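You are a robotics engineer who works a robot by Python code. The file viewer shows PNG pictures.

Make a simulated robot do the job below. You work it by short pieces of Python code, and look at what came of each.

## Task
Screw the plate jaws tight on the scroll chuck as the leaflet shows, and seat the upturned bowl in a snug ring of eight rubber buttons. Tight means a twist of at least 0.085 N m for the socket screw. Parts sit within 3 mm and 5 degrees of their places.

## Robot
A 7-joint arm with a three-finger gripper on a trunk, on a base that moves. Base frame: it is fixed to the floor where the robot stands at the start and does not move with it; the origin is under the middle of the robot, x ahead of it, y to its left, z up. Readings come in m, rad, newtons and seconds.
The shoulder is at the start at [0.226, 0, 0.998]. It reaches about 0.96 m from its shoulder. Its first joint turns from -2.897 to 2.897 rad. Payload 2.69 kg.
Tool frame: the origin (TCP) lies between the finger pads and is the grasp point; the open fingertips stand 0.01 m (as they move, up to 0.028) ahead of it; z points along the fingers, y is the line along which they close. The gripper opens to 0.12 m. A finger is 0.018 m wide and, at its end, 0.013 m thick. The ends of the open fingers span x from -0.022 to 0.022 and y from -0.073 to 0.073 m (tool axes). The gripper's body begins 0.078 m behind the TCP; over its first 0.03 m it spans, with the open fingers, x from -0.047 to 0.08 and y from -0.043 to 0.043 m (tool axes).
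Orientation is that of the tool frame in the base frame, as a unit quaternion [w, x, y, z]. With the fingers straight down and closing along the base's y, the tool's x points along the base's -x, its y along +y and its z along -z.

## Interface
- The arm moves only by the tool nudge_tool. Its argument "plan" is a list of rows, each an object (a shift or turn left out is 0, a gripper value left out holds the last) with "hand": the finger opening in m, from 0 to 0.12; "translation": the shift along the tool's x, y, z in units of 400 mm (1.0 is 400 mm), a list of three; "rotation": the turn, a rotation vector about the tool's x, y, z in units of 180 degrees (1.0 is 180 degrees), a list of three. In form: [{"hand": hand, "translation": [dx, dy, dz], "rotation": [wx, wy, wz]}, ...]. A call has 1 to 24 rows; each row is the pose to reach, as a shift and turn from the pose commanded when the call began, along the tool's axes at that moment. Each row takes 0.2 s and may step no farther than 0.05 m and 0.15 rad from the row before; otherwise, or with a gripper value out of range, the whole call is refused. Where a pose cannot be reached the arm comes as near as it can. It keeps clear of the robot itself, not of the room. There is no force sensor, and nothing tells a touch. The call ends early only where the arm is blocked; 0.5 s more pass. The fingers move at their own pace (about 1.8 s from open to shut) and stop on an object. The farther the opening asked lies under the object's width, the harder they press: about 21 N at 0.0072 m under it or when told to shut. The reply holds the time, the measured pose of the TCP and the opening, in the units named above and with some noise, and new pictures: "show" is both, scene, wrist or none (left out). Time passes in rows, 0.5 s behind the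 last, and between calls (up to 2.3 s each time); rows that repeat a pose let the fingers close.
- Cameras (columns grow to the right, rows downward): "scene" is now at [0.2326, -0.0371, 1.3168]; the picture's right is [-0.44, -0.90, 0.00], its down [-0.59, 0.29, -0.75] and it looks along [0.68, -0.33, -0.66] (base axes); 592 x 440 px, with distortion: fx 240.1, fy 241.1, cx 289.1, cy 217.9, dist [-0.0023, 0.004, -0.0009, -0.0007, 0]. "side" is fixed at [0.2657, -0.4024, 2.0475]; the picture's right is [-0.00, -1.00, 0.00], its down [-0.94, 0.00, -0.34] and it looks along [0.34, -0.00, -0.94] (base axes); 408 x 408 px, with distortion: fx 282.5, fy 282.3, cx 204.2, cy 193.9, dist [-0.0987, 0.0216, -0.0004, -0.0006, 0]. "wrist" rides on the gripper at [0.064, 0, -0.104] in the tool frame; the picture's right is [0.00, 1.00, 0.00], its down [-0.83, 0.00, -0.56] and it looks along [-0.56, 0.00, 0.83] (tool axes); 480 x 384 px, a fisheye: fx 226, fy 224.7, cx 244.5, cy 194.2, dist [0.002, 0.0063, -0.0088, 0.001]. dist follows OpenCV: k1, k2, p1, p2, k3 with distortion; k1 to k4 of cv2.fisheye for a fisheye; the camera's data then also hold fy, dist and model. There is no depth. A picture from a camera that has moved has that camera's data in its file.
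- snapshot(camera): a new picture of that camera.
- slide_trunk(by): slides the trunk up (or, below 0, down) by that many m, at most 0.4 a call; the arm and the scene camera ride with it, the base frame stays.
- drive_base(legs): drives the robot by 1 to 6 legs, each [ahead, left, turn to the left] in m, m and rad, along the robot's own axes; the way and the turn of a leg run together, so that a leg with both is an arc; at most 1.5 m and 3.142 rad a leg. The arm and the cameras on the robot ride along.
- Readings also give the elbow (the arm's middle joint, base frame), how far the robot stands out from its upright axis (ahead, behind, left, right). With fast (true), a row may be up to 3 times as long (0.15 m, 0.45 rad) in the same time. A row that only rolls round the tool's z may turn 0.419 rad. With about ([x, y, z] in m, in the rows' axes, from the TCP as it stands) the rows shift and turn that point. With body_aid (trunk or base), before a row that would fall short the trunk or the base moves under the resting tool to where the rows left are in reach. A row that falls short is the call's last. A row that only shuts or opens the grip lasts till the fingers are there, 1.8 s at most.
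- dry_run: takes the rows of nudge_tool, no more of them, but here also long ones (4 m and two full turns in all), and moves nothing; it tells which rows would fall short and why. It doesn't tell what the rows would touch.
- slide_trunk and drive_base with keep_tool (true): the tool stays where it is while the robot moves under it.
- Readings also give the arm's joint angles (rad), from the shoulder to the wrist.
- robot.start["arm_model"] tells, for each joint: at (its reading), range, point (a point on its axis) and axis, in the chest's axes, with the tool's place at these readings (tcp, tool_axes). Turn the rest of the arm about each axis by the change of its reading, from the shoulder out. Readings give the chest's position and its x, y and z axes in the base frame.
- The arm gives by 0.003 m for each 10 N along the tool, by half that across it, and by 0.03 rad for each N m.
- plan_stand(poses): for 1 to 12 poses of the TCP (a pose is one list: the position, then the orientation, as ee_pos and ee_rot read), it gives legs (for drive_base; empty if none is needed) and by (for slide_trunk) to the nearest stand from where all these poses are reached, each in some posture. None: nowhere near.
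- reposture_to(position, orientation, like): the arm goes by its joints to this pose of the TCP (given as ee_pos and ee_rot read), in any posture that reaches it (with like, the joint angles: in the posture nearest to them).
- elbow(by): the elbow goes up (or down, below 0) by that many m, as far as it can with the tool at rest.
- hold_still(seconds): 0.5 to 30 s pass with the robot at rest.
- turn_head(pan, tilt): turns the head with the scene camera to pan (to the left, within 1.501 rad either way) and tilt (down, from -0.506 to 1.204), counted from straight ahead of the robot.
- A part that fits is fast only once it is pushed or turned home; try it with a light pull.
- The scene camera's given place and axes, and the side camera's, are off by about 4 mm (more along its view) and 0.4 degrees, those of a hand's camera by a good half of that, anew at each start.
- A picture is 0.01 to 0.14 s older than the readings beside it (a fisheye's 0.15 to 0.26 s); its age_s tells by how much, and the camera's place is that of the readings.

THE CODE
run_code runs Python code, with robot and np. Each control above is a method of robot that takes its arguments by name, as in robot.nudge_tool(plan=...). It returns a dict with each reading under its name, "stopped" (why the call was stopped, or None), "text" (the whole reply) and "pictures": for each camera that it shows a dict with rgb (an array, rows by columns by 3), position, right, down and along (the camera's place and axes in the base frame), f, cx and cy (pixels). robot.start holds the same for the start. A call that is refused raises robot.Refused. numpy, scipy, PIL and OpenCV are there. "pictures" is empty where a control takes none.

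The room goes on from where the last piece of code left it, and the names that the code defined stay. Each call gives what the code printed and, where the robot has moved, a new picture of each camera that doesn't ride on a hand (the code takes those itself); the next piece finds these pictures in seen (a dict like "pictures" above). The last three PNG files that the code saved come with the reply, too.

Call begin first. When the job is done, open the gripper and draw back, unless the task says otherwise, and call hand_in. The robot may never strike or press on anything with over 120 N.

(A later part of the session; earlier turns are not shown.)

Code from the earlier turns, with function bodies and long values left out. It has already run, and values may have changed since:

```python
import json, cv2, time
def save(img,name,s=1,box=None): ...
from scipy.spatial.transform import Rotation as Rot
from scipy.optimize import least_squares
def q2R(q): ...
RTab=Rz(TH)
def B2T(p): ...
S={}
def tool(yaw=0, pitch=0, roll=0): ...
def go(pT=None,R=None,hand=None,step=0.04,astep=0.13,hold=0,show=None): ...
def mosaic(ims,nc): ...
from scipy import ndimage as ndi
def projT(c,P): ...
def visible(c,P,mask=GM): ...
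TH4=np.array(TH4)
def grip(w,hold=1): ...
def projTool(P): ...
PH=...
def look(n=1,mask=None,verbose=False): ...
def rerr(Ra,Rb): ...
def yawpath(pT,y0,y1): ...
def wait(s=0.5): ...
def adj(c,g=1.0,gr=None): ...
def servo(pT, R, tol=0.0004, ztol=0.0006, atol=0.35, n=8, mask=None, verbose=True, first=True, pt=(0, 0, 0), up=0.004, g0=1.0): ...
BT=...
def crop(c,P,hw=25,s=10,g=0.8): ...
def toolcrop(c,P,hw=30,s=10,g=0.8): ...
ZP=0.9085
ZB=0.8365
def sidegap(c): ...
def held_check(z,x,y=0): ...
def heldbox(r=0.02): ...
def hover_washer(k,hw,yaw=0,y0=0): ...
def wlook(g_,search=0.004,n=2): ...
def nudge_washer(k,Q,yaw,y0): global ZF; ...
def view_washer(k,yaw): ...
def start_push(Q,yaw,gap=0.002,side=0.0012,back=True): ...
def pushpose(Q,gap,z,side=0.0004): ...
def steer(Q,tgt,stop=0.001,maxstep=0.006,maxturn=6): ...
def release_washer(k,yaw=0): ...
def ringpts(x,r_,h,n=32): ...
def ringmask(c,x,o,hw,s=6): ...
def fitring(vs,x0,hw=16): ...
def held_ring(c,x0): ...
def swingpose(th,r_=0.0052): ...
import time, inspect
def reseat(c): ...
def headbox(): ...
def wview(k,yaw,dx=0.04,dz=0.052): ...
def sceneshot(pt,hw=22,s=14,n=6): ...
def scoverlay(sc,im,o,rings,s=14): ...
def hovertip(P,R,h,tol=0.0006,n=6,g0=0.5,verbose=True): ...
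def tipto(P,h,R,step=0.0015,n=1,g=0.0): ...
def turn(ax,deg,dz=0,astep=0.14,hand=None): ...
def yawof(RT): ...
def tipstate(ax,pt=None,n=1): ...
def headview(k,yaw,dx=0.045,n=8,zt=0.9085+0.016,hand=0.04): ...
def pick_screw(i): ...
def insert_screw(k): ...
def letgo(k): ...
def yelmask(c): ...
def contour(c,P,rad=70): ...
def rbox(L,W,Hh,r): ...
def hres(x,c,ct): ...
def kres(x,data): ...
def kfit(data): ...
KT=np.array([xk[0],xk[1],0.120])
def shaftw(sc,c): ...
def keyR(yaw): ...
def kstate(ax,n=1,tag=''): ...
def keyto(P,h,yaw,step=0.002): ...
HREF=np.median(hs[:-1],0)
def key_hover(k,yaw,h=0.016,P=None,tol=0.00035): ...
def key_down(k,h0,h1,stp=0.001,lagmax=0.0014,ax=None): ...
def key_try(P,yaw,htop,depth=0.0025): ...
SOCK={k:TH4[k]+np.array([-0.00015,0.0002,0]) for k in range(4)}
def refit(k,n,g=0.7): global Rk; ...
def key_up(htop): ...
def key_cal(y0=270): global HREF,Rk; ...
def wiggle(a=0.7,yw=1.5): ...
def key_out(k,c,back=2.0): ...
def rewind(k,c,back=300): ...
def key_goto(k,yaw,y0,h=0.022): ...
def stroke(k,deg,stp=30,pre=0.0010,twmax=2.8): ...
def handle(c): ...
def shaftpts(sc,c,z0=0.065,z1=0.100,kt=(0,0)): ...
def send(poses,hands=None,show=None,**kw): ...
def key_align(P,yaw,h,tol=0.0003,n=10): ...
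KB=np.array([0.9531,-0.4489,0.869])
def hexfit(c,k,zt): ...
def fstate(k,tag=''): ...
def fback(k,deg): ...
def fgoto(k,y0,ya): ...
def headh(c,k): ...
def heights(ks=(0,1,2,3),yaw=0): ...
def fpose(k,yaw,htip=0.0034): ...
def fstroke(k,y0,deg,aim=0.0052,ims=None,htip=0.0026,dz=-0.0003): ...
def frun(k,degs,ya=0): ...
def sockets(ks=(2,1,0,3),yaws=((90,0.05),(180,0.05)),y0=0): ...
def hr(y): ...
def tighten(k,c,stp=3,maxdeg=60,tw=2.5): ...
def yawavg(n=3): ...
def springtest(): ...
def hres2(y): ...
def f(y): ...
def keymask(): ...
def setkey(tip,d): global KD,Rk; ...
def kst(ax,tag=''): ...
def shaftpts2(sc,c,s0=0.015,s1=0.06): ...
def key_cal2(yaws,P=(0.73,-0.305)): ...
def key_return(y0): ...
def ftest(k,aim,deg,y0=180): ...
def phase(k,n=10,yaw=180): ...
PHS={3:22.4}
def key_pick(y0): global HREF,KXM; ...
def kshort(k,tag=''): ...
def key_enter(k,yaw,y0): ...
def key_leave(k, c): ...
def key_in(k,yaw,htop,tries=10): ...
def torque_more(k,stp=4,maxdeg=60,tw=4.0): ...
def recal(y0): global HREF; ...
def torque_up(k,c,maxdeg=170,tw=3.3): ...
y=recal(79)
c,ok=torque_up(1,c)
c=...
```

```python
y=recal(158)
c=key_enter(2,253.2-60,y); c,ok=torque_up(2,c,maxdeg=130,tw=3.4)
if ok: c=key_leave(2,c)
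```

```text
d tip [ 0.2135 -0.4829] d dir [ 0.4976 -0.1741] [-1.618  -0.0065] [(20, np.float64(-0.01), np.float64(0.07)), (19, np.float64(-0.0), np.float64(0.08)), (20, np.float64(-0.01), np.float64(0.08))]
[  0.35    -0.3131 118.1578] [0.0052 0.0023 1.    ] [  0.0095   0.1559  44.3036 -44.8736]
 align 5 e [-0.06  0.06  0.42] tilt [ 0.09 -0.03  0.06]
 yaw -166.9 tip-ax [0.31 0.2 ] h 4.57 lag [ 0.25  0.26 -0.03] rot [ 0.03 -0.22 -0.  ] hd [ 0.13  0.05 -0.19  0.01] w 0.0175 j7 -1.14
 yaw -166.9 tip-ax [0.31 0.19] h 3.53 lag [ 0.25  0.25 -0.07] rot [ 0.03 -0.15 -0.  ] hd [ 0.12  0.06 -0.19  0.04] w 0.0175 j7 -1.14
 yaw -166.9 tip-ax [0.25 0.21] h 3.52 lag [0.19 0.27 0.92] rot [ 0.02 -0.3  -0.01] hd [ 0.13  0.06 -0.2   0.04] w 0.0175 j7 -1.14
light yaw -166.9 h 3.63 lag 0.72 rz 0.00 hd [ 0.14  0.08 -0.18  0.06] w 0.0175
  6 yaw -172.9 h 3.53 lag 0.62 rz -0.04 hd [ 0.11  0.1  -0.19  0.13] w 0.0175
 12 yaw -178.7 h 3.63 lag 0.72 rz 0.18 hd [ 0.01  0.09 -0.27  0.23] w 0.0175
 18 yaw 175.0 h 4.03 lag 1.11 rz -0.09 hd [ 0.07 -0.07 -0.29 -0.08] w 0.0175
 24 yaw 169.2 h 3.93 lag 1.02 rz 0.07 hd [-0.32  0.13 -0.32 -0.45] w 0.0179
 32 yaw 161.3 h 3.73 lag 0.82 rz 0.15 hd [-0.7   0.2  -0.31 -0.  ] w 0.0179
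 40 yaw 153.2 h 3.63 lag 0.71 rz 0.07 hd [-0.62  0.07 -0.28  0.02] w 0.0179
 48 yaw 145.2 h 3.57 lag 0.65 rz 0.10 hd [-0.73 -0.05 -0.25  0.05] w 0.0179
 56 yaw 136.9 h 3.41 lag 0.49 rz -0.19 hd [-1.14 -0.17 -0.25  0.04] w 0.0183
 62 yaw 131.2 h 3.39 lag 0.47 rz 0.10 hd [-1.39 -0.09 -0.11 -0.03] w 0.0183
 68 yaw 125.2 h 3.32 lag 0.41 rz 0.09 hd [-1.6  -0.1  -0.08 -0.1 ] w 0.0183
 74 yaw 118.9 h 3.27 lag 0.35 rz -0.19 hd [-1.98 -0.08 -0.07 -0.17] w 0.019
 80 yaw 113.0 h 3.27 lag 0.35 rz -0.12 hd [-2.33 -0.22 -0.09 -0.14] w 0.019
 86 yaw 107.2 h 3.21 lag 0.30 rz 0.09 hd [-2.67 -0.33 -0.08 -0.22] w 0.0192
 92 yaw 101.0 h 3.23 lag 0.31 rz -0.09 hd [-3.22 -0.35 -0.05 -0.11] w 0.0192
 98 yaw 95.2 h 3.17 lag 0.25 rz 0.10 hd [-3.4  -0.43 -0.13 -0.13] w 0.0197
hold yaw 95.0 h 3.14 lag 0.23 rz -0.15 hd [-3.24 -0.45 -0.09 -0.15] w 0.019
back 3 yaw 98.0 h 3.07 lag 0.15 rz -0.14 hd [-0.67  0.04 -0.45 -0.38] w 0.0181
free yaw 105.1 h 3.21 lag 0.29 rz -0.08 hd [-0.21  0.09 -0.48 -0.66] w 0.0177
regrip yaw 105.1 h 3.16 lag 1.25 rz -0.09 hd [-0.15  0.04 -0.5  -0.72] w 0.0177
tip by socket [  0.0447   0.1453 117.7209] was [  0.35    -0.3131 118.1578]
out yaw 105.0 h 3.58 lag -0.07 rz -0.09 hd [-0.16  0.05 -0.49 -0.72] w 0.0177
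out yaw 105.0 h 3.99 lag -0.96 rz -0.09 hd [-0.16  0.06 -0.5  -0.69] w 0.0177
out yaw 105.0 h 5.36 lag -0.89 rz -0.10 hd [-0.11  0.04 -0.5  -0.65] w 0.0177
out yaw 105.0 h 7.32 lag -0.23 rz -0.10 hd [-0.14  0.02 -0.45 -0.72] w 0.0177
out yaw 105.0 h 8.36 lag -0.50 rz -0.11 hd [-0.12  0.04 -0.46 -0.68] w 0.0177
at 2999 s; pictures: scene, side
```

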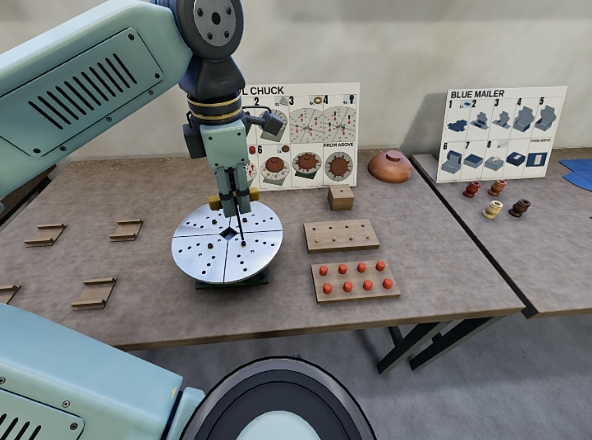

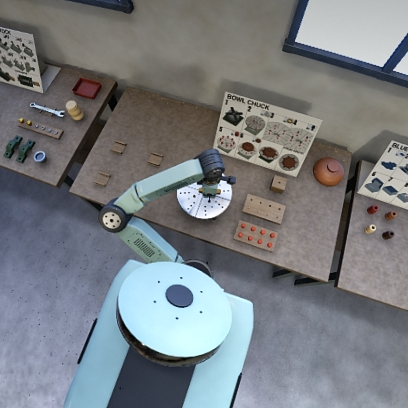

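```python
y=recal(105)
def key_return(y0):
    t=B2T(S['cp']+S['cR']@KT); keyto(t,0.085,y0,0.02); n=int(np.ceil(abs(90-y0)/100)) or 1
    for j in range(1,n+1): keyto(t+(KB-t)*j/n*0.6,0.085,y0+(90-y0)*j/n,0.025)
    keyto(KB,0.06,90,0.025); wait(0.5); adj(look(mask=keymask()),0.8)
    keyto(KB,0.869+0.02-ZP,90,0.015); wait(0.5); adj(look(mask=keymask()),0.6); keyto(KB,0.869+0.006-ZP,90,0.005)
    c=key_align(KB,90,0.869+0.005-ZP,tol=0.0004,n=6)
    for z in (0.870,0.8675,0.865,0.862,0.850,0.835,0.8275,0.8255,0.8245,0.8235,0.8225,0.8215,0.8205):
        keyto(KB,z-ZP,90,0.003); c=kst(KB,tag='%.4f'%z)
        if c['lag'][2]>0.0025 or (c['tip'][2]<0.8255 and c['lag'][2]>0.0012): break
    if c['tip'][2]>0.827: raise RuntimeError('not at the bottom')
    go(B2T(S['cp'])+[0,0,c['lag'][2]*0.8]); grip(0.022,2); grip(0.04,2); go(B2T(S['cp'])+[0,0,0.03],step=0.008); go(B2T(S['cp'])+[0,0,0.04],tool(90),step=0.02); wait(0.7)
    ck=look(3); adj(ck); save(ck['rgb'][::-1,::-1],'b.png',1.5)
key_return(y); print(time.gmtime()[3:5])
```

```text
d tip [ 0.4929 -0.744 ] d dir [ 0.3098 -0.4734] [-1.6083 -0.007 ] [(19, np.float64(-0.01), np.float64(0.1)), (20, np.float64(0.0), np.float64(0.11)), (20, np.float64(-0.01), np.float64(0.08))]
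[  0.6902  -0.8279 117.7209] [ 0.0092 -0.0039  1.    ] [  0.1012   0.2748  44.5755 -41.007 ]
 align 5 e [-0.54 -0.05  0.07] tilt [-0.2   0.1   0.25]
0.8700 tip-ax [0.55 0.23] h -38.00 lag [0.55 0.23 0.5 ] w 0.018
0.8675 tip-ax [0.28 0.09] h -40.67 lag [0.28 0.09 0.33] w 0.018
0.8650 tip-ax [0.04 0.12] h -43.02 lag [0.04 0.12 0.48] w 0.018
0.8620 tip-ax [0.06 0.05] h -46.27 lag [0.06 0.05 0.23] w 0.018
0.8500 tip-ax [0.03 0.06] h -58.22 lag [0.03 0.06 0.28] w 0.018
0.8350 tip-ax [ 0.07 -0.42] h -73.55 lag [ 0.07 -0.42 -0.05] w 0.018
0.8275 tip-ax [ 0.18 -0.12] h -80.23 lag [ 0.18 -0.12  0.77] w 0.018
0.8255 tip-ax [ 0.09 -0.03] h -80.28 lag [ 0.09 -0.03  2.72] w 0.018
Traceback (most recent call last):
  File "code183", line 14, in <module>
    key_return(y); print(time.gmtime()[3:5])
    ~~~~~~~~~~^^^
  File "code183", line 11, in key_return
    if c['tip'][2]>0.827: raise RuntimeError('not at the bottom')
                          ^^^^^^^^^^^^^^^^^^^^^^^^^^^^^^^^^^^^^^^
RuntimeError: not at the bottom
at 3035 s; pictures: scene, side
```

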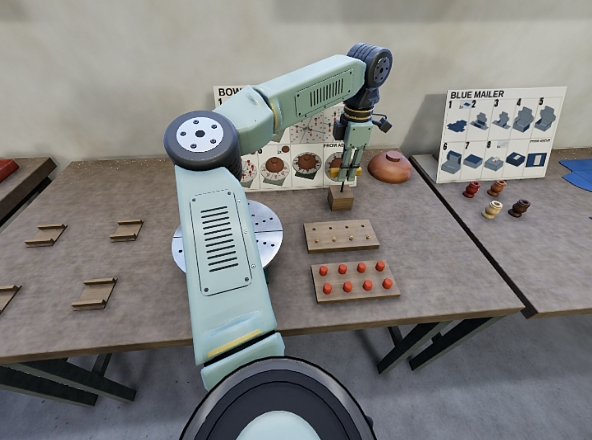

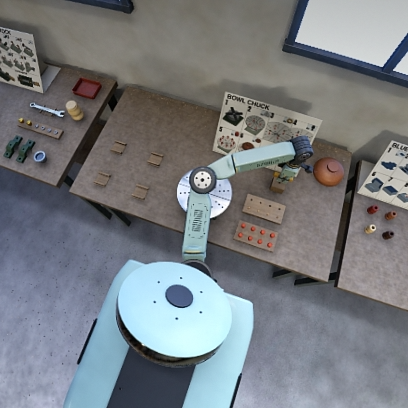

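```python
go(B2T(S['cp'])+[0,0,c['lag'][2]*0.8]); grip(0.022,2); grip(0.04,2); go(B2T(S['cp'])+[0,0,0.03],step=0.008); go(B2T(S['cp'])+[0,0,0.04],tool(90),step=0.02); wait(0.7)
ck=look(3); adj(ck); save(ck['rgb'][::-1,::-1],'b.png',1.5)
go([0.85,-0.28,1.0],tool(45),step=0.03); go([0.83,-0.2,0.98],tool(0),step=0.03)
H=heights(); c=look(3); reseat(c)
```

```text
head tops {0: np.float64(6.55), 1: np.float64(5.65), 2: np.float64(6.31), 3: np.float64(6.11)}
   3 [-0.3   0.37  0.  ] [0.   0.   0.08]   2 [-0.35  0.39  0.  ] [0.   0.   0.12]   1 [0.24 0.1  0.  ] [0.   0.   0.27]   0 [-0.11  0.65  0.  ] [ 0.    0.   -0.04]
at 3053 s; pictures: scene, side, b.png, a.png
```

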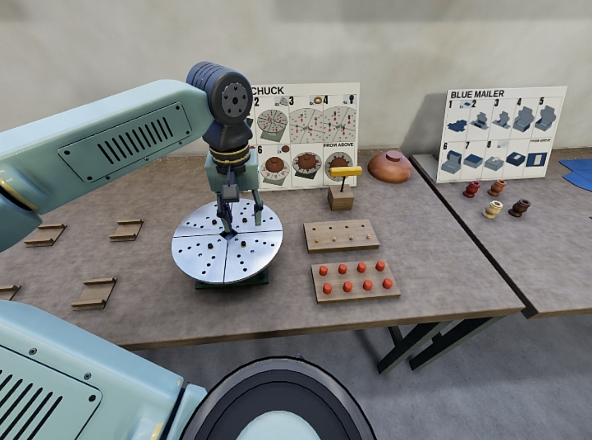

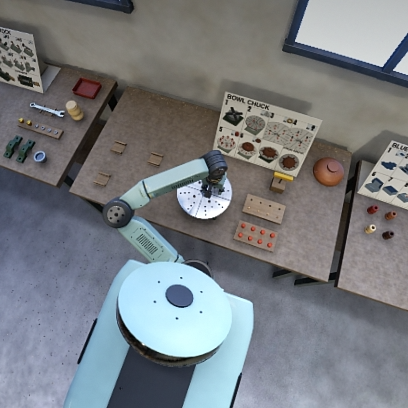

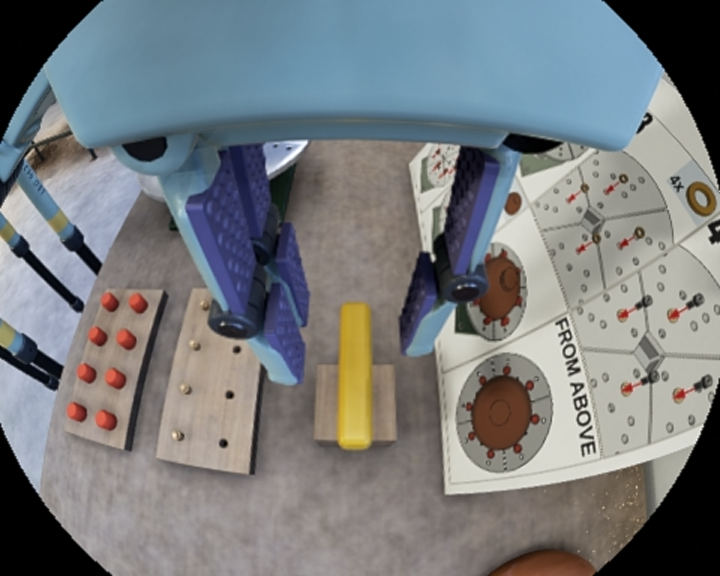

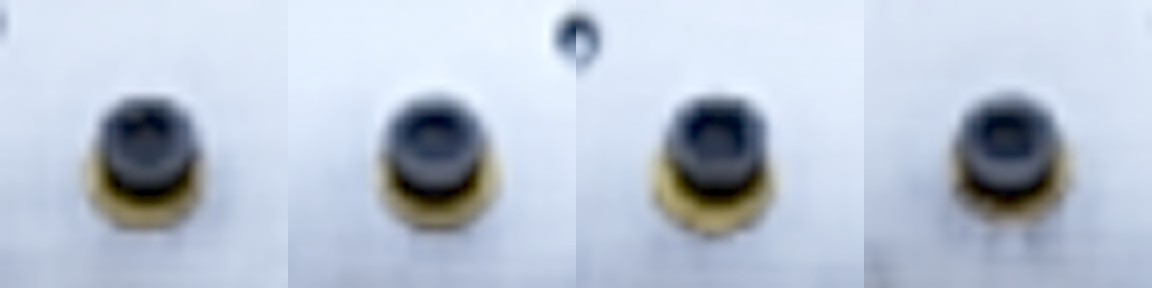

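```python
pT=np.array([0.8205,-0.4070,ZB+0.0294+0.0012])
go([0.83,-0.25,0.985],tool(0),hand=0.03,step=0.03); go([pT[0],pT[1],0.985]); go(pT+[0,0,0.02],step=0.02); wait(0.7); adj(look(2))
c=servo(pT+[0,-0.001,0.013],tool(0),tol=0.0008,ztol=0.001,atol=0.6,pt=(0,0,0.026),g0=0.6,n=4,verbose=False)
c=servo(pT+[0,-0.001,0],tool(0),tol=0.0006,ztol=0.0006,atol=0.6,pt=(0,0,0.026),g0=0.4,n=5,up=0,verbose=False)
def pose3():
    cs=[look(2) for i in range(3)]; return np.mean([c['T'] for c in cs],0),np.mean([rerr(c['TR'],RTab.T@tool(0)) for c in cs],0),cs[-1]
T0_,r0_,c=pose3(); print('start',(T0_-pT)*1e3,r0_,S['w']); ims=[toolcrop(c,[0.015,0.005,0.025],30,5)]
for w in (0.0266,0.0232,0.0198,0.030):
    grip(w,2); wait(0.7); T_,r_,c=pose3(); print(w,'w',S['w'],'shift mm',np.round((T_-T0_)*1e3,2),'rot deg',np.round(r_-r0_,3)); ims.append(toolcrop(c,[0.015,0.005,0.025],30,5))
    if np.linalg.norm(T_-T0_)>0.0025 and w<0.03: grip(0.030,2); break
save(mosaic(ims,5),'a.png')
```

```text
start [ 0.3134 -0.9576  0.4229] [ 0.1651 -0.0888  0.2173] 0.0303
0.0266 w 0.0277 shift mm [-0.29  1.39 -0.11] rot deg [-0.127  0.05  -0.162]
0.0232 w 0.0249 shift mm [-0.34  2.59 -0.35] rot deg [ 0.464  0.085 -0.387]
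at 3063 s; pictures: scene, side, a.png
```

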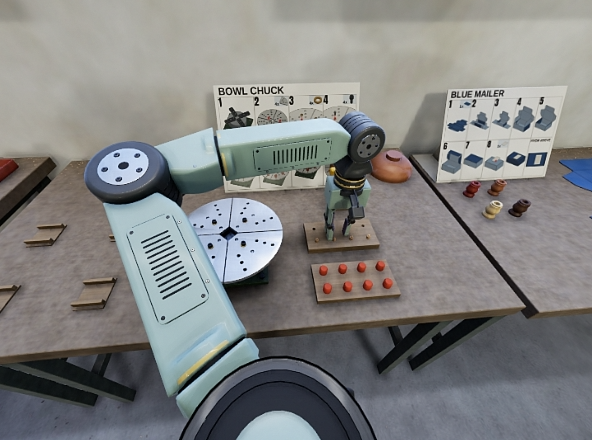

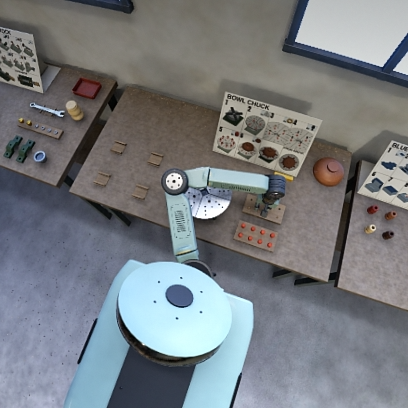

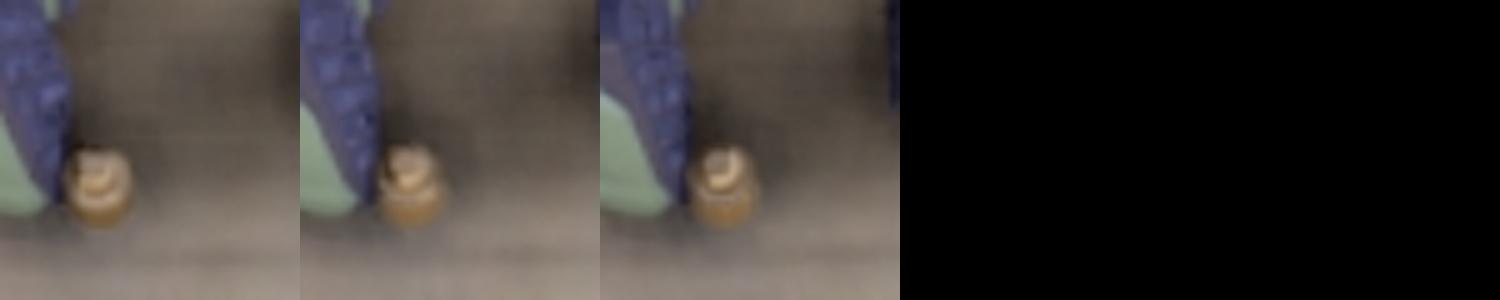

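```python
go(B2T(S['cp'])+[0,-0.002,0]); go(B2T(S['cp'])+[0,0,0.03],step=0.008)
AM=robot.start['arm_model']
def fk(q,cpos,cax):
    p=np.array(AM['tcp']); R=np.array(AM['tool_axes']).T
    for j in range(6,-1,-1):
        Rj=Rot.from_rotvec(np.array(AM['axis'][j])/np.linalg.norm(AM['axis'][j])*(q[j]-AM['at'][j])).as_matrix(); a=np.array(AM['point'][j]); p=a+Rj@(p-a); R=Rj@R
    C=np.array(cax).T; return np.array(cpos)+C@p,C@R
p,R=fk([-1.21,2.053,1.136,1.855,0.99,1.805,-2.316],[0.2203,-0.333,0.9934],[[0.9468,-0.3217,0.0018],[0.3217,0.9468,0.0001],[-0.0017,0.0005,1.0]])
print('pressed: fk-ee',(p-np.array([0.7088,-0.4468,1.0413]))*1e3,rerr(R,q2R([0.001,0.834,0.552,0.01])))
for i in range(6):
    r=wait(0.5); p,R=fk(r['joint angles'],r['chest position'],r['chest axes']); print('free: fk-ee',np.round((p-S['p'])*1e3,2),np.round(rerr(R,S['R']),2),r['joint angles'],r['ee_rot'])
```

```text
pressed: fk-ee [-0.3581  0.6447 -0.7124] [ 0.0869  0.0325 -0.0922]
free: fk-ee [-0.22  0.87  0.14] [0.02 0.08 0.05] [-0.621, 1.873, 1.395, 1.97, 1.223, 1.609, 1.77] [0.0, 0.169, 0.986, 0.0]
free: fk-ee [-0.29  0.41  0.24] [-0.1   0.1   0.05] [-0.621, 1.873, 1.395, 1.97, 1.223, 1.607, 1.77] [0.0, 0.169, 0.986, 0.0]
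free: fk-ee [-0.29  0.41  0.24] [-0.1   0.1   0.05] [-0.621, 1.873, 1.395, 1.97, 1.223, 1.607, 1.77] [0.0, 0.169, 0.986, 0.0]
free: fk-ee [-0.29  0.41  0.24] [-0.1   0.1   0.05] [-0.621, 1.873, 1.395, 1.97, 1.223, 1.607, 1.77] [0.0, 0.169, 0.986, 0.0]
free: fk-ee [-0.29  0.41  0.24] [-0.1   0.1   0.05] [-0.621, 1.873, 1.395, 1.97, 1.223, 1.607, 1.77] [0.0, 0.169, 0.986, 0.0]
free: fk-ee [-0.29  0.41  0.24] [-0.1   0.1   0.05] [-0.621, 1.873, 1.395, 1.97, 1.223, 1.607, 1.77] [0.0, 0.169, 0.986, 0.0]
at 3068 s; pictures: scene, side
```

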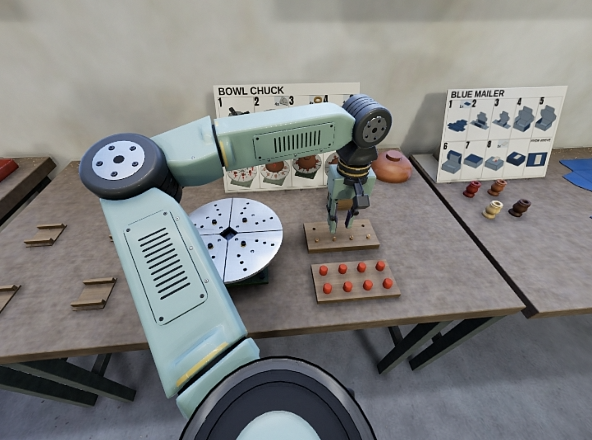

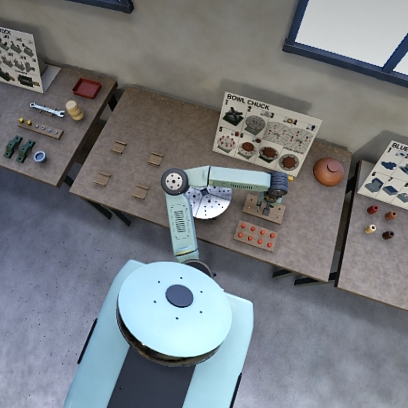

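```python
p0=B2T(S['cp']); go([p0[0],p0[1],0.985],step=0.02); yawpath([0.80,-0.19,0.975],0,180)
PHS0=dict(PHS); ims=[]
for k in (3,0,1,2):
    go(B2T(S['cp'])+[0,0,0.008]); ph,v,x=phase(k,10); PHS[k]=ph; SOCK[k]=TH4[k]+[x[0]-0.0002,x[1],0]; ims.append(v)
print({k:round((PHS[k]+30)%60,1) for k in PHS},'key-yaw equivalents; expected 0:',91.3%60,'1:',167.6%60,'2:',114.2%60,'3:',(-153.8+4+16)%60)
save(mosaic(ims,4),'a.png')
key_pick(180)
```

```text
phase 3 17.0 halves 17.3 16.5 amp 2.0 [0.23 0.32]
phase 0 2.3 halves -0.3 4.4 amp 3.0 [ 0.26 -0.11]
phase 1 19.2 halves 20.0 18.8 amp 3.2 [-0.06 -0.18]
phase 2 24.2 halves 25.5 23.1 amp 2.9 [0.12 0.3 ]
{3: np.float64(47.0), 0: np.float64(32.3), 1: np.float64(49.2), 2: np.float64(54.2)} key-yaw equivalents; expected 0: 31.299999999999997 1: 47.599999999999994 2: 54.2 3: 46.19999999999999
handle [-0.119   0.1286 -0.152 ] 90.16226252832918 0.22157145735417022
0.0175 [  0.2555   0.5022 119.3679]
d tip [-0.1434 -0.9064] d dir [-0.1513 -0.2039] [-1.5936 -0.0072] [(20, np.float64(-0.01), np.float64(0.08)), (20, np.float64(-0.0), np.float64(0.06)), (20, np.float64(-0.01), np.float64(0.09))]
[ 0.0001 -0.0004  0.1194] [-0.0003  0.001   1.    ] [  0.0695   0.1798  44.4911 -43.1785]
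at 3172 s; pictures: scene, side, a.png
```

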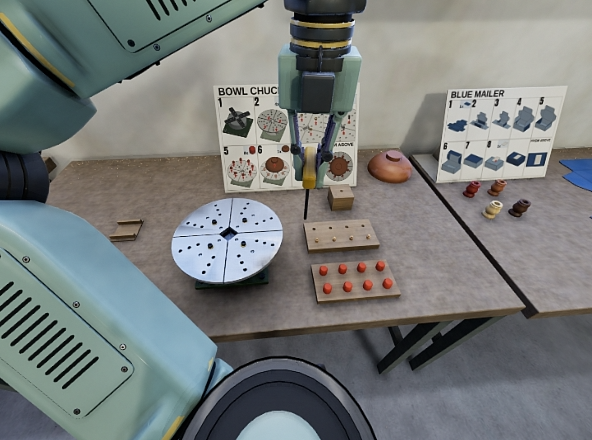

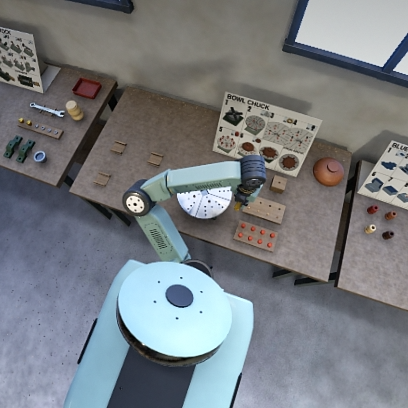

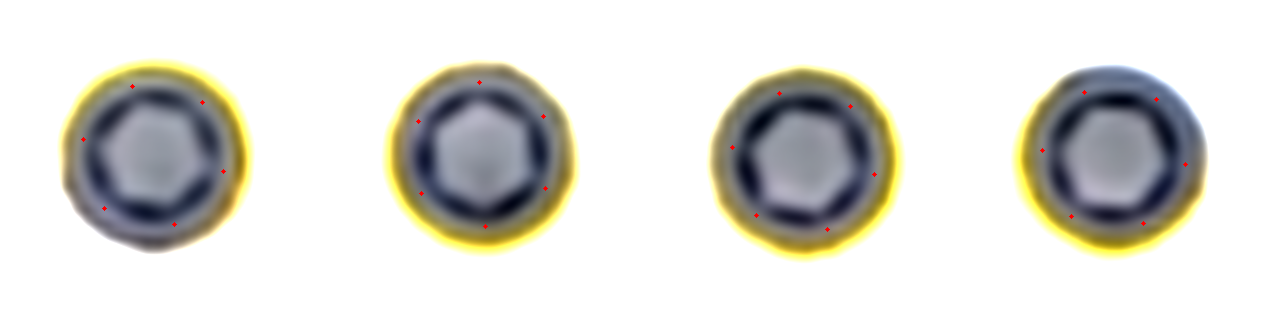

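```python
def torque_up(k,c,maxdeg=110,tw=5.2):
    go(B2T(S['cp'])+[0,0,max(c['lag'][2]-0.0006,0)]); grip(0.0160,2); c=kshort(k,'light'); tot=0; tw0=c['hd'][0]; mx=0
    while tot<maxdeg:
        stp=6
        turn(B2T(S['cp']+S['cR']@KT),-stp,astep=0.06); tot+=stp; c=kshort(k,'%3d'%tot); t_=tw0-c['hd'][0]; mx=max(mx,t_)
        if abs(c['hd'][3]-0)>5: raise RuntimeError('key shifted')
        if t_>tw: return c,True
        if t_<mx-1.5: print('twist fell'); return c,False
    return c,False
c=key_enter(2,234.2,170); c,ok=torque_up(2,c)
if ok: c=key_leave(2,c); c=kshort(2,'clear')
```

```text
align 9 e [ 0.1   0.37 -0.08] tilt [ 0.19  0.   -0.18]
 yaw -126.1 tip-ax [-0.07 -0.01] h 4.11 lag [ 0.03  0.37 -0.49] rot [ 0.12  0.01 -0.52] hd [-0.23  0.29 -0.14 -0.22] w 0.0175 j7 -1.85
 yaw -126.1 tip-ax [ 0.01 -0.02] h 3.69 lag [0.11 0.35 0.09] rot [ 0.14 -0.01 -0.5 ] hd [-0.2   0.27 -0.15 -0.22] w 0.0175 j7 -1.85
 yaw -126.1 tip-ax [-0.04 -0.01] h 3.71 lag [0.06 0.36 1.11] rot [ 0.11 -0.32 -0.49] hd [-0.21  0.32 -0.13 -0.22] w 0.0175 j7 -1.85
light yaw -126.1 h 3.76 lag 0.65 rz -0.49 hd [-0.18  0.3  -0.14 -0.25] w 0.0175
  6 yaw -131.9 h 3.67 lag 0.57 rz -0.30 hd [-0.13  0.09 -0.17 -0.18] w 0.0175
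 12 yaw -137.6 h 3.67 lag 0.57 rz -0.01 hd [-0.21  0.04 -0.2  -0.16] w 0.0175
 18 yaw -143.6 h 3.57 lag 0.46 rz 0.07 hd [-2.18 -0.13 -0.21 -0.34] w 0.0187
 24 yaw -149.7 h 3.45 lag 0.35 rz -0.04 hd [-3.03 -0.31 -0.33 -0.48] w 0.0192
 30 yaw -155.7 h 3.36 lag 0.25 rz -0.08 hd [-2.93 -0.26 -0.33 -0.95] w 0.0192
 36 yaw -161.8 h 3.29 lag 0.18 rz -0.13 hd [-3.11 -0.22 -0.37 -0.55] w 0.0192
 42 yaw -167.3 h 3.29 lag 0.19 rz 0.27 hd [-2.87 -0.33 -0.34 -0.59] w 0.0192
 48 yaw -173.4 h 3.21 lag 0.10 rz 0.22 hd [-2.9  -0.35 -0.37 -0.54] w 0.0192
 54 yaw -179.4 h 3.31 lag 0.20 rz 0.23 hd [-3.3  -0.33 -0.29 -0.55] w 0.0193
 60 yaw 174.6 h 3.49 lag 0.38 rz 0.23 hd [-3.56 -0.52 -0.29 -0.6 ] w 0.0193
 66 yaw 168.7 h 3.85 lag 0.75 rz 0.32 hd [-4.3  -0.6  -0.28 -0.83] w 0.02
 72 yaw 162.6 h 3.77 lag 0.66 rz 0.19 hd [-4.79 -0.48 -0.26 -0.45] w 0.02
 78 yaw 156.4 h 3.69 lag 0.59 rz 0.04 hd [-4.54 -0.62 -0.28 -0.51] w 0.0202
 84 yaw 150.5 h 3.64 lag 0.53 rz 0.11 hd [-4.71 -0.67 -0.29 -0.5 ] w 0.0197
 90 yaw 144.4 h 3.60 lag 0.49 rz 0.02 hd [-4.44 -0.69 -0.25 -0.49] w 0.02
 96 yaw 138.5 h 3.57 lag 0.47 rz 0.10 hd [-4.16 -0.57 -0.26 -0.5 ] w 0.0198
102 yaw 132.1 h 3.41 lag 0.30 rz -0.26 hd [-0.27 -0.07 -0.26 -0.81] w 0.0174
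twist fell
at 3211 s; pictures: scene, side
```

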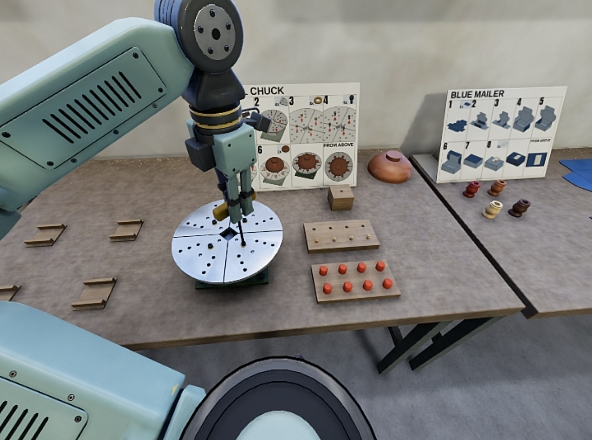

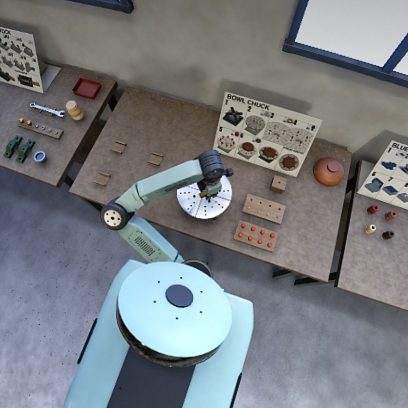

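```python
for i in range(14):
    turn(B2T(S['cp']+S['cR']@KT),-4,astep=0.06); c=kshort(2,'%3d'%(4*i+4))
    if c['hd'][0]<-3.2: break
```

```text
4 yaw 128.0 h 3.35 lag 0.25 rz -0.39 hd [ 0.1   0.03 -0.27 -1.17] w 0.0174
  8 yaw 124.1 h 3.23 lag 0.13 rz -0.32 hd [-0.14  0.04 -0.33 -1.21] w 0.0174
 12 yaw 120.0 h 2.95 lag -0.16 rz -0.42 hd [-0.16  0.19 -0.45 -1.21] w 0.0174
 16 yaw 116.3 h 2.99 lag -0.11 rz -0.07 hd [-0.19  0.27 -0.37 -1.43] w 0.0174
 20 yaw 112.3 h 2.90 lag -0.20 rz -0.04 hd [-0.23  0.19 -0.43 -1.31] w 0.0174
 24 yaw 108.3 h 2.82 lag -0.29 rz -0.05 hd [-0.19  0.16 -0.44 -1.34] w 0.0174
 28 yaw 104.3 h 2.94 lag -0.17 rz -0.06 hd [-0.36  0.29 -0.39 -1.46] w 0.0174
 32 yaw 100.2 h 2.95 lag -0.16 rz -0.22 hd [-1.29 -0.05 -0.36 -1.35] w 0.0188
 36 yaw 96.4 h 3.02 lag -0.09 rz -0.02 hd [-3.6  -0.42 -0.34 -0.61] w 0.0196
at 3222 s; pictures: scene, side
```

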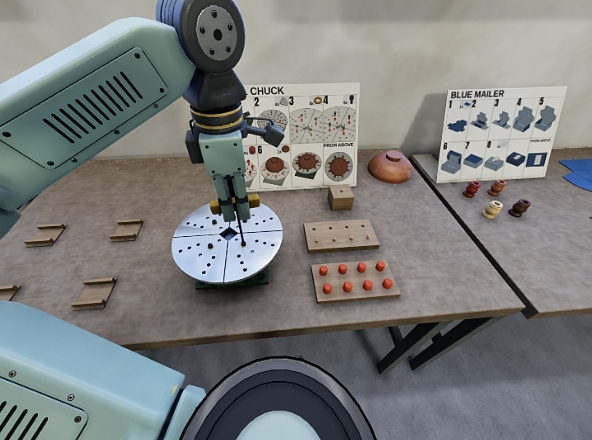

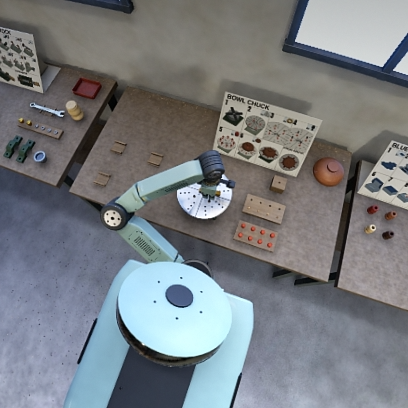

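```python
c=key_leave(2,c); c=kshort(2,'clear')
t=B2T(S['cp']+S['cR']@KT); keyto(t,0.06,c['yaw'],0.01); c=kshort(2,'up')
y=recal(c['yaw'])
KT[2]+=((HREF[3]-(-43.18))-(KT[2]-0.1194)*1e3)*1e-3*0.9; print(KT)
def key_return(y0):
    t=B2T(S['cp']+S['cR']@KT); keyto(t,0.085,y0,0.02); n=int(np.ceil(abs(90-y0)/100)) or 1
    for j in range(1,n+1): keyto(t+(KB-t)*j/n*0.6,0.085,y0+(90-y0)*j/n,0.025)
    keyto(KB,0.06,90,0.025); wait(0.5); adj(look(mask=keymask()),0.8)
    keyto(KB,0.869+0.02-ZP,90,0.015); wait(0.5); adj(look(mask=keymask()),0.6); keyto(KB,0.869+0.007-ZP,90,0.005)
    c=key_align(KB,90,0.869+0.006-ZP,tol=0.0004,n=6)
    for z in (0.870,0.8675,0.865,0.862,0.850,0.835,0.8285,0.8265,0.8255,0.8245,0.8235,0.8225,0.8215,0.8205):
        keyto(KB,z-ZP,90,0.003); c=kst(KB,tag='%.4f'%z)
        if c['lag'][2]>0.0025 or (c['tip'][2]<0.8255 and c['lag'][2]>0.0012): break
    if c['tip'][2]>0.830: raise RuntimeError('not at the bottom')
    go(B2T(S['cp'])+[0,0,c['lag'][2]*0.8]); grip(0.022,2); grip(0.04,2); go(B2T(S['cp'])+[0,0,0.03],step=0.008); go(B2T(S['cp'])+[0,0,0.04],tool(90),step=0.02); wait(0.7)
    ck=look(3); adj(ck); save(ck['rgb'][::-1,::-1],'b.png',1.5)
key_return(y); print(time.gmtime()[3:5])
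```

```text
back 3 yaw 99.1 h 3.02 lag -0.09 rz -0.26 hd [-1.17 -0.06 -0.64 -1.54] w 0.0183
back 6 yaw 101.9 h 2.99 lag -0.12 rz -0.50 hd [-0.34  0.09 -0.69 -1.46] w 0.0177
free yaw 109.1 h 2.91 lag -0.19 rz -0.25 hd [-0.26  0.29 -0.72 -1.61] w 0.0177
regrip yaw 109.1 h 2.88 lag 0.77 rz -0.24 hd [-0.26  0.2  -0.73 -1.58] w 0.0177
tip by socket [ -0.505   -0.6041 118.6489] was [  0.1122  -0.4041 119.3679]
out yaw 109.1 h 4.11 lag -0.01 rz -0.25 hd [-0.21  0.19 -0.7  -1.57] w 0.0177
out yaw 109.1 h 4.92 lag -0.50 rz -0.25 hd [-0.19  0.17 -0.69 -1.54] w 0.0177
out yaw 109.1 h 6.01 lag -0.71 rz -0.25 hd [-0.21  0.19 -0.68 -1.6 ] w 0.0177
out yaw 109.1 h 7.90 lag -0.13 rz -0.25 hd [-0.2   0.18 -0.65 -1.66] w 0.0177
out yaw 109.1 h 8.78 lag -0.55 rz -0.25 hd [-0.17  0.18 -0.65 -1.64] w 0.0177
clear yaw 109.1 h 17.12 lag -0.21 rz -0.26 hd [-0.17  0.19 -0.67 -1.67] w 0.0177
up yaw 108.6 h 60.66 lag 0.66 rz -0.50 hd [-0.18  0.18 -0.72 -1.57] w 0.0177
d tip [ 0.1498 -0.4837] d dir [ 0.3555 -0.2312] [-1.6113 -0.0071] [(19, np.float64(-0.01), np.float64(0.09)), (20, np.float64(-0.0), np.float64(0.09)), (20, np.float64(-0.01), np.float64(0.08))]
[ -0.0466  -0.9879 118.6489] [ 0.0031 -0.0039  1.    ] [  0.0746   0.2974  43.9971 -44.6498]
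[-0.    -0.001  0.118]
 align 3 e [-0.1   0.08 -0.42] tilt [0.13 0.05 0.22]
0.8700 tip-ax [0.1  0.18] h -38.38 lag [0.1  0.18 0.12] w 0.0177
0.8675 tip-ax [0.24 0.74] h -40.53 lag [0.24 0.74 0.47] w 0.0177
0.8650 tip-ax [0.63 0.55] h -44.07 lag [ 0.63  0.55 -0.57] w 0.0177
0.8620 tip-ax [0.36 0.37] h -47.15 lag [ 0.36  0.37 -0.65] w 0.0177
0.8500 tip-ax [0.18 0.43] h -59.49 lag [ 0.18  0.43 -0.99] w 0.0177
0.8350 tip-ax [0.26 0.37] h -73.59 lag [ 0.26  0.37 -0.09] w 0.0177
0.8285 tip-ax [0.26 0.37] h -80.15 lag [ 0.26  0.37 -0.15] w 0.0177
0.8265 tip-ax [0.22 0.61] h -82.34 lag [ 0.22  0.61 -0.34] w 0.0177
0.8255 tip-ax [0.24 0.31] h -83.07 lag [ 0.24  0.31 -0.07] w 0.0177
0.8245 tip-ax [0.18 0.44] h -83.63 lag [0.18 0.44 0.37] w 0.0177
0.8235 tip-ax [0.25 0.41] h -83.83 lag [0.25 0.41 1.17] w 0.0177
0.8225 tip-ax [0.2  0.41] h -83.62 lag [0.2  0.41 2.38] w 0.0177
(6, 39)
at 3278 s; pictures: scene, side, b.png
```

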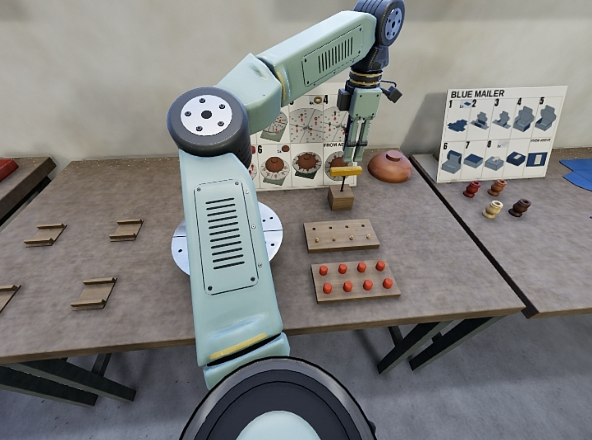

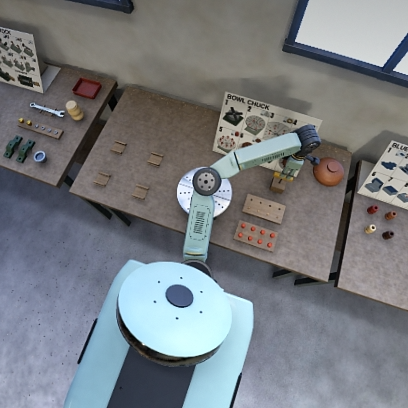

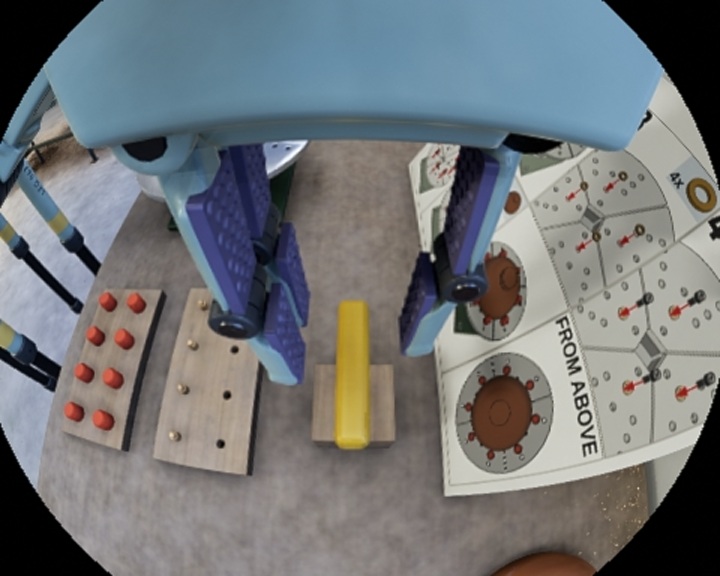

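```python
print(BT,PH)
go([0.85,-0.42,1.0],tool(45),step=0.03); bv=[]
for P,yaw in (([0.76,-0.42,0.92],0),([0.70,-0.42,0.92],0),([0.70,-0.36,0.92],90),([0.70,-0.45,0.92],90)):
    go([P[0],P[1],max(P[2],B2T(S['cp'])[2]-0.03)],tool(yaw),hand=0.07,step=0.03); go(P,step=0.02); wait(1); c=look(3,verbose=True); adj(c); bv.append(c)
def redmask(c):
    p=c['rgb'].astype(float); return np.clip(((p[...,0]-p[...,1])/(p[...,0]+20)-0.25)/0.25,0,1)
save(mosaic([c['rgb'][::-1,::-1][60:] for c in bv],2),'a.png',1.5)
b=np.array(BT[0]); save(mosaic([crop(c,[b[0],b[1],0.841],30,7)[0] for c in bv],4),'b.png')
```

```text
[array([ 0.7155, -0.3527,  0.845 ]), array([ 0.7154, -0.3967,  0.8465]), array([ 0.7155, -0.4407,  0.8457]), array([ 0.7155, -0.4846,  0.8462]), array([ 0.6713, -0.3526,  0.8451]), array([ 0.6715, -0.3966,  0.8449]), array([ 0.6715, -0.4404,  0.8458]), array([ 0.6715, -0.4846,  0.8457])] [[ 0.026   0.    ]
 [ 0.048   0.    ]
 [ 0.074   0.    ]
 [ 0.061   0.0253]
 [ 0.0776  0.0321]
 [ 0.0942  0.039 ]
 [ 0.061  -0.0253]
 [ 0.0776 -0.0321]
 [ 0.0942 -0.039 ]]
loc n 264 0 mad 0.063 d [-0.0675  0.1456 -0.1135] [ 0.0501 -0.0393  0.0046] sig [0.0209 0.0298 0.0155]
loc n 205 0 mad 0.062 d [ 0.746  0.759 -1.161] [0.0425 0.026  0.073 ] sig [0.0339 0.0418 0.0163]
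loc n 115 0 mad 0.079 d [-0.2201 -0.4805 -0.2653] [-0.0455  0.1174 -0.0306] sig [0.0753 0.0747 0.0915]
loc n 123 0 mad 0.125 d [ 0.2059  0.5915 -0.2161] [0.142  0.1418 0.0678] sig [0.0373 0.0602 0.047 ]
at 3293 s; pictures: scene, side, a.png, b.png
```

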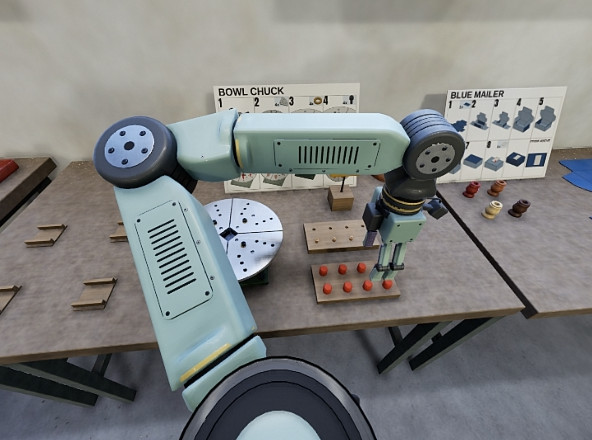

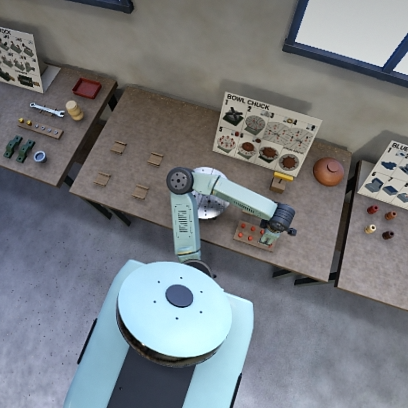

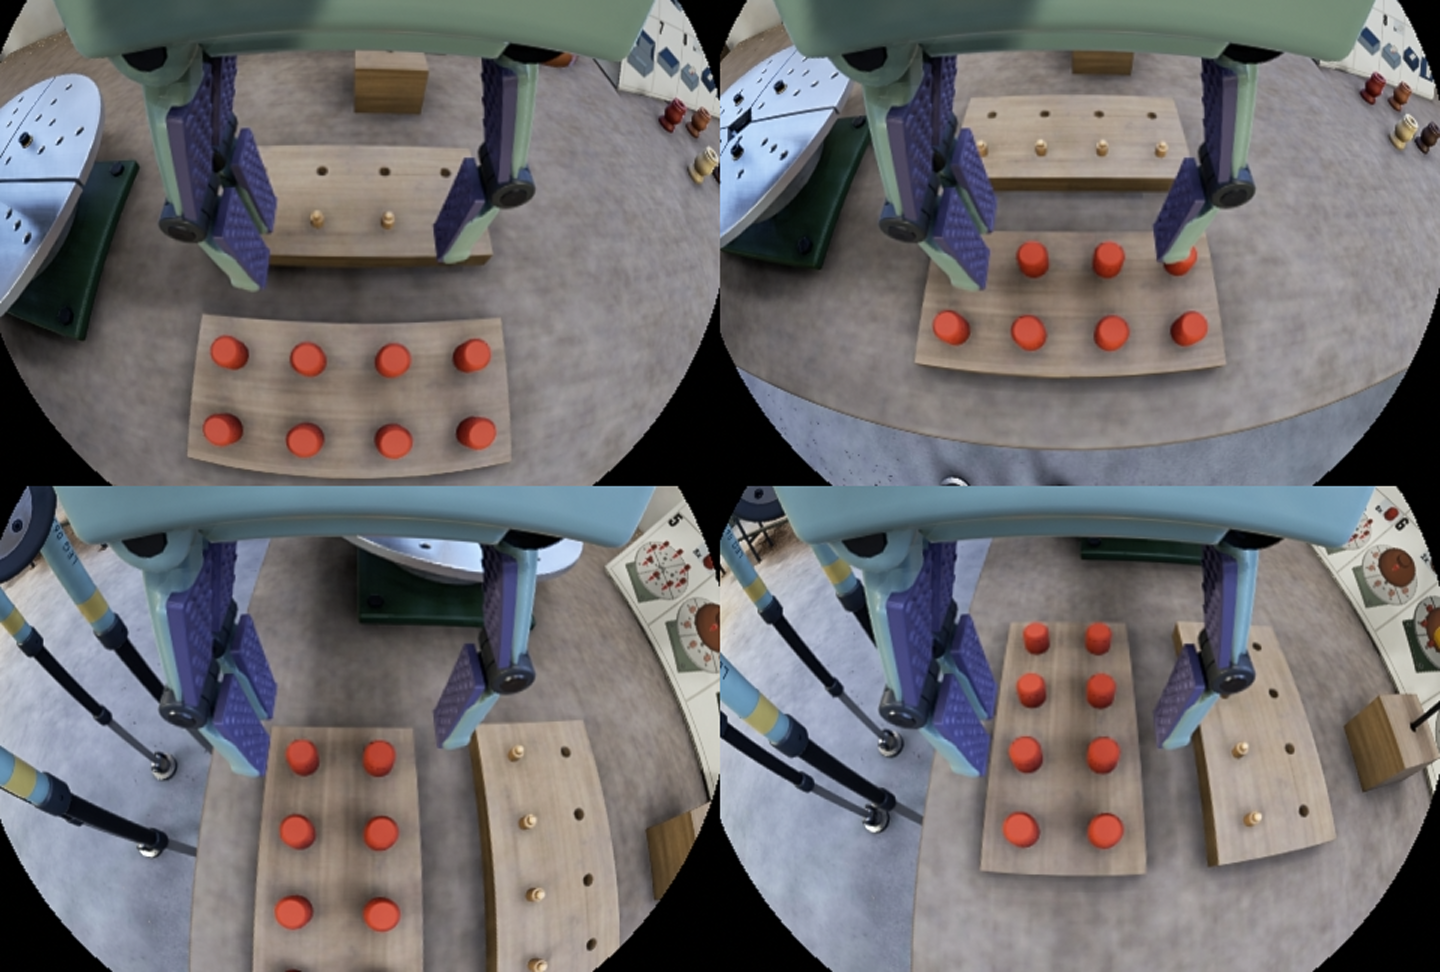

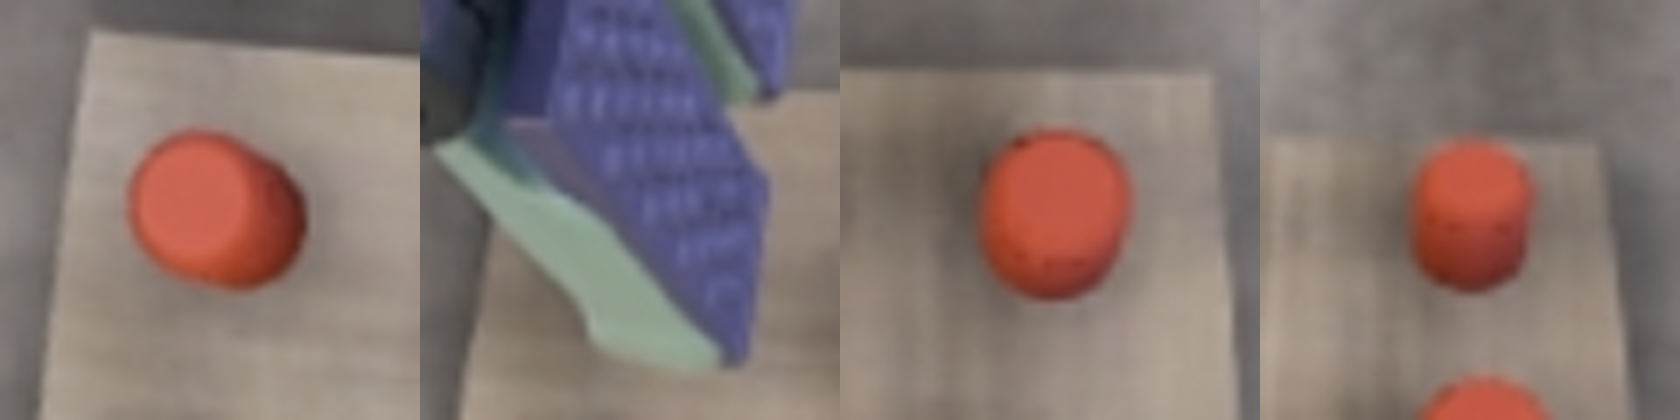

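```python
ZBB=0.8325
def rcontour(c,P):
    m=cv2.resize(redmask(c).astype(np.float32),None,fx=4,fy=4,interpolation=cv2.INTER_LINEAR)>0.5
    lab,n=ndi.label(m); uv=(projT(c,P)+.5)*4-.5; l=lab[int(uv[1]),int(uv[0])]
    if l==0: return None
    ct=max(cv2.findContours(ndi.binary_fill_holes(lab==l).astype(np.uint8),cv2.RETR_EXTERNAL,cv2.CHAIN_APPROX_NONE)[0],key=len)[:,0]
    return (ct[::6]+.5)/4-.5
an24=np.arange(36)*np.pi/18
def bpts(u,v,z0,r,h,rt,hb): return np.concatenate([np.c_[u+r_*np.cos(an24),v+r_*np.sin(an24),np.full(36,z0+z_)] for r_,z_ in ((r,0),(r,h-hb),(rt,h))])
def sdist(c,P,ct):
    hl=cv2.convexHull(projT(c,P).astype(np.float32)); return np.array([cv2.pointPolygonTest(hl,(float(a),float(b)),True) for a,b in ct])
obs=[]
for i,b in enumerate(BT):
    for c in bv:
        if all(visible(c,np.array(b)+d,c['mask']) for d in ([0.012,0,0],[-0.012,0,0],[0,0.012,0],[0,-0.012,0])):
            ct=rcontour(c,np.array([b[0],b[1],0.843]))
            if ct is not None: obs.append((i,c,ct))
def fb(x): return np.concatenate([sdist(c,bpts(x[4+2*i],x[5+2*i],ZBB,*x[:4]),ct) for i,c,ct in obs])
x0=np.r_[0.009,0.019,0.0072,0.003,np.array(BT)[:,:2].ravel()]
s=least_squares(fb,x0,x_scale=1e-3,loss='soft_l1',f_scale=0.3,jac=lambda y:np.stack([(fb(y+d)-fb(y-d))/2e-4 for d in np.eye(len(y))*1e-4],1),max_nfev=15)
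print(len(obs),s.x[:4]*1e3,np.median(np.abs(s.fun))); BTP=s.x[4:].reshape(8,2); print(BTP*1e3); BDIM=s.x[:4]
```

```text
28 [ 8.6998 16.3967  6.8262  2.6775] 0.17448426018140878
[[ 715.6592 -352.393 ]
 [ 715.721  -396.5071]
 [ 715.6724 -440.5991]
 [ 715.6565 -484.6988]
 [ 671.6188 -352.3715]
 [ 671.6229 -396.4727]
 [ 671.6158 -440.6615]
 [ 671.6854 -484.6687]]
at 3293 s; pictures: none, as the robot has not moved
```

```python
def bmask():
    m=np.ones((384,480),np.uint8); cv2.fillConvexPoly(m,cv2.convexHull(np.round(projTool([[x,y,z] for x in(-0.014,0.014) for y in(-0.013,0.013) for z in (0.008,0.045)])).astype(np.int32)),0); return m
BY=0.0005
def pick_button(i,yaw=0,y0=0,aim=0.0105):
    b=np.r_[BTP[i],ZBB]; R=tool(yaw); RT=RTab.T@R; pT=b-RT@[0,BY,0]; pT[2]=ZBB+0.0294+0.003
    p0=B2T(S['cp']); go([p0[0],p0[1],max(p0[2],0.92)],step=0.02); yawpath([pT[0],pT[1],max(p0[2],0.92)],y0,yaw); go(pT+[0,0,0.03],hand=0.027,step=0.025); grip(0.027,2); wait(0.5); adj(look(2))
    c=servo(pT+[0,0,0.017],R,tol=0.001,ztol=0.001,atol=0.6,pt=(0,0,0.024),g0=0.6,n=3,verbose=False,mask=bmask())
    c=servo(pT,R,tol=0.0005,ztol=0.0006,atol=0.45,pt=(0,0,0.024),g0=0.4,n=6,up=0.002,verbose=False,mask=bmask())
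    grip(0.019,2); grip(0.015,2); grip(aim,2); wait(0.5); c=look(2,mask=bmask()); bb=c['TR'].T@(b-c['T']); print('w',S['w'],'button base in tool',np.round(bb*1e3,2),'tilt',np.round(rerr(c['TR'],RT),2))
    p=B2T(S['cp']); go(p+[0,0,0.004],step=0.002); wait(0.5); c=look(mask=bmask()); lag=c['T'][2]-B2T(S['cp'])[2]; print('lift lag %.2f'%(lag*1e3))
    if lag<-0.0025: raise RuntimeError('button held')
    go(p+[0,0,0.016],step=0.004); go(p+[0,0,0.04],step=0.012); return bb
bb=pick_button(0,0,90)
go([0.71,-0.33,1.0],step=0.03); go([0.69,-0.285,1.105],tool(0),step=0.03); wait(1); c=look(4,mask=bmask()); ims=[toolcrop(c,[0,0,0.028],26,12,0.7)]
for yaw in (-8,82):
    go(None,tool(yaw)); wait(1); sc,im,o=sceneshot([0,0,0.03],n=8); ims.append(scoverlay(sc,im,o+np.array([1.5,0.5]),[((0,BY,bb[2]),0.0087),((0,BY,bb[2]+0.008),0.003),((0,BY,bb[2]+0.016),0.003)]))
save(mosaic([cv2.resize(i,(616,616)) for i in ims],3),'a.png')
```

```text
w 0.0175 button base in tool [ 0.25  0.51 31.96] tilt [ 0.44 -0.29  0.18]
lift lag 0.29
at 3317 s; pictures: scene, side, a.png
```

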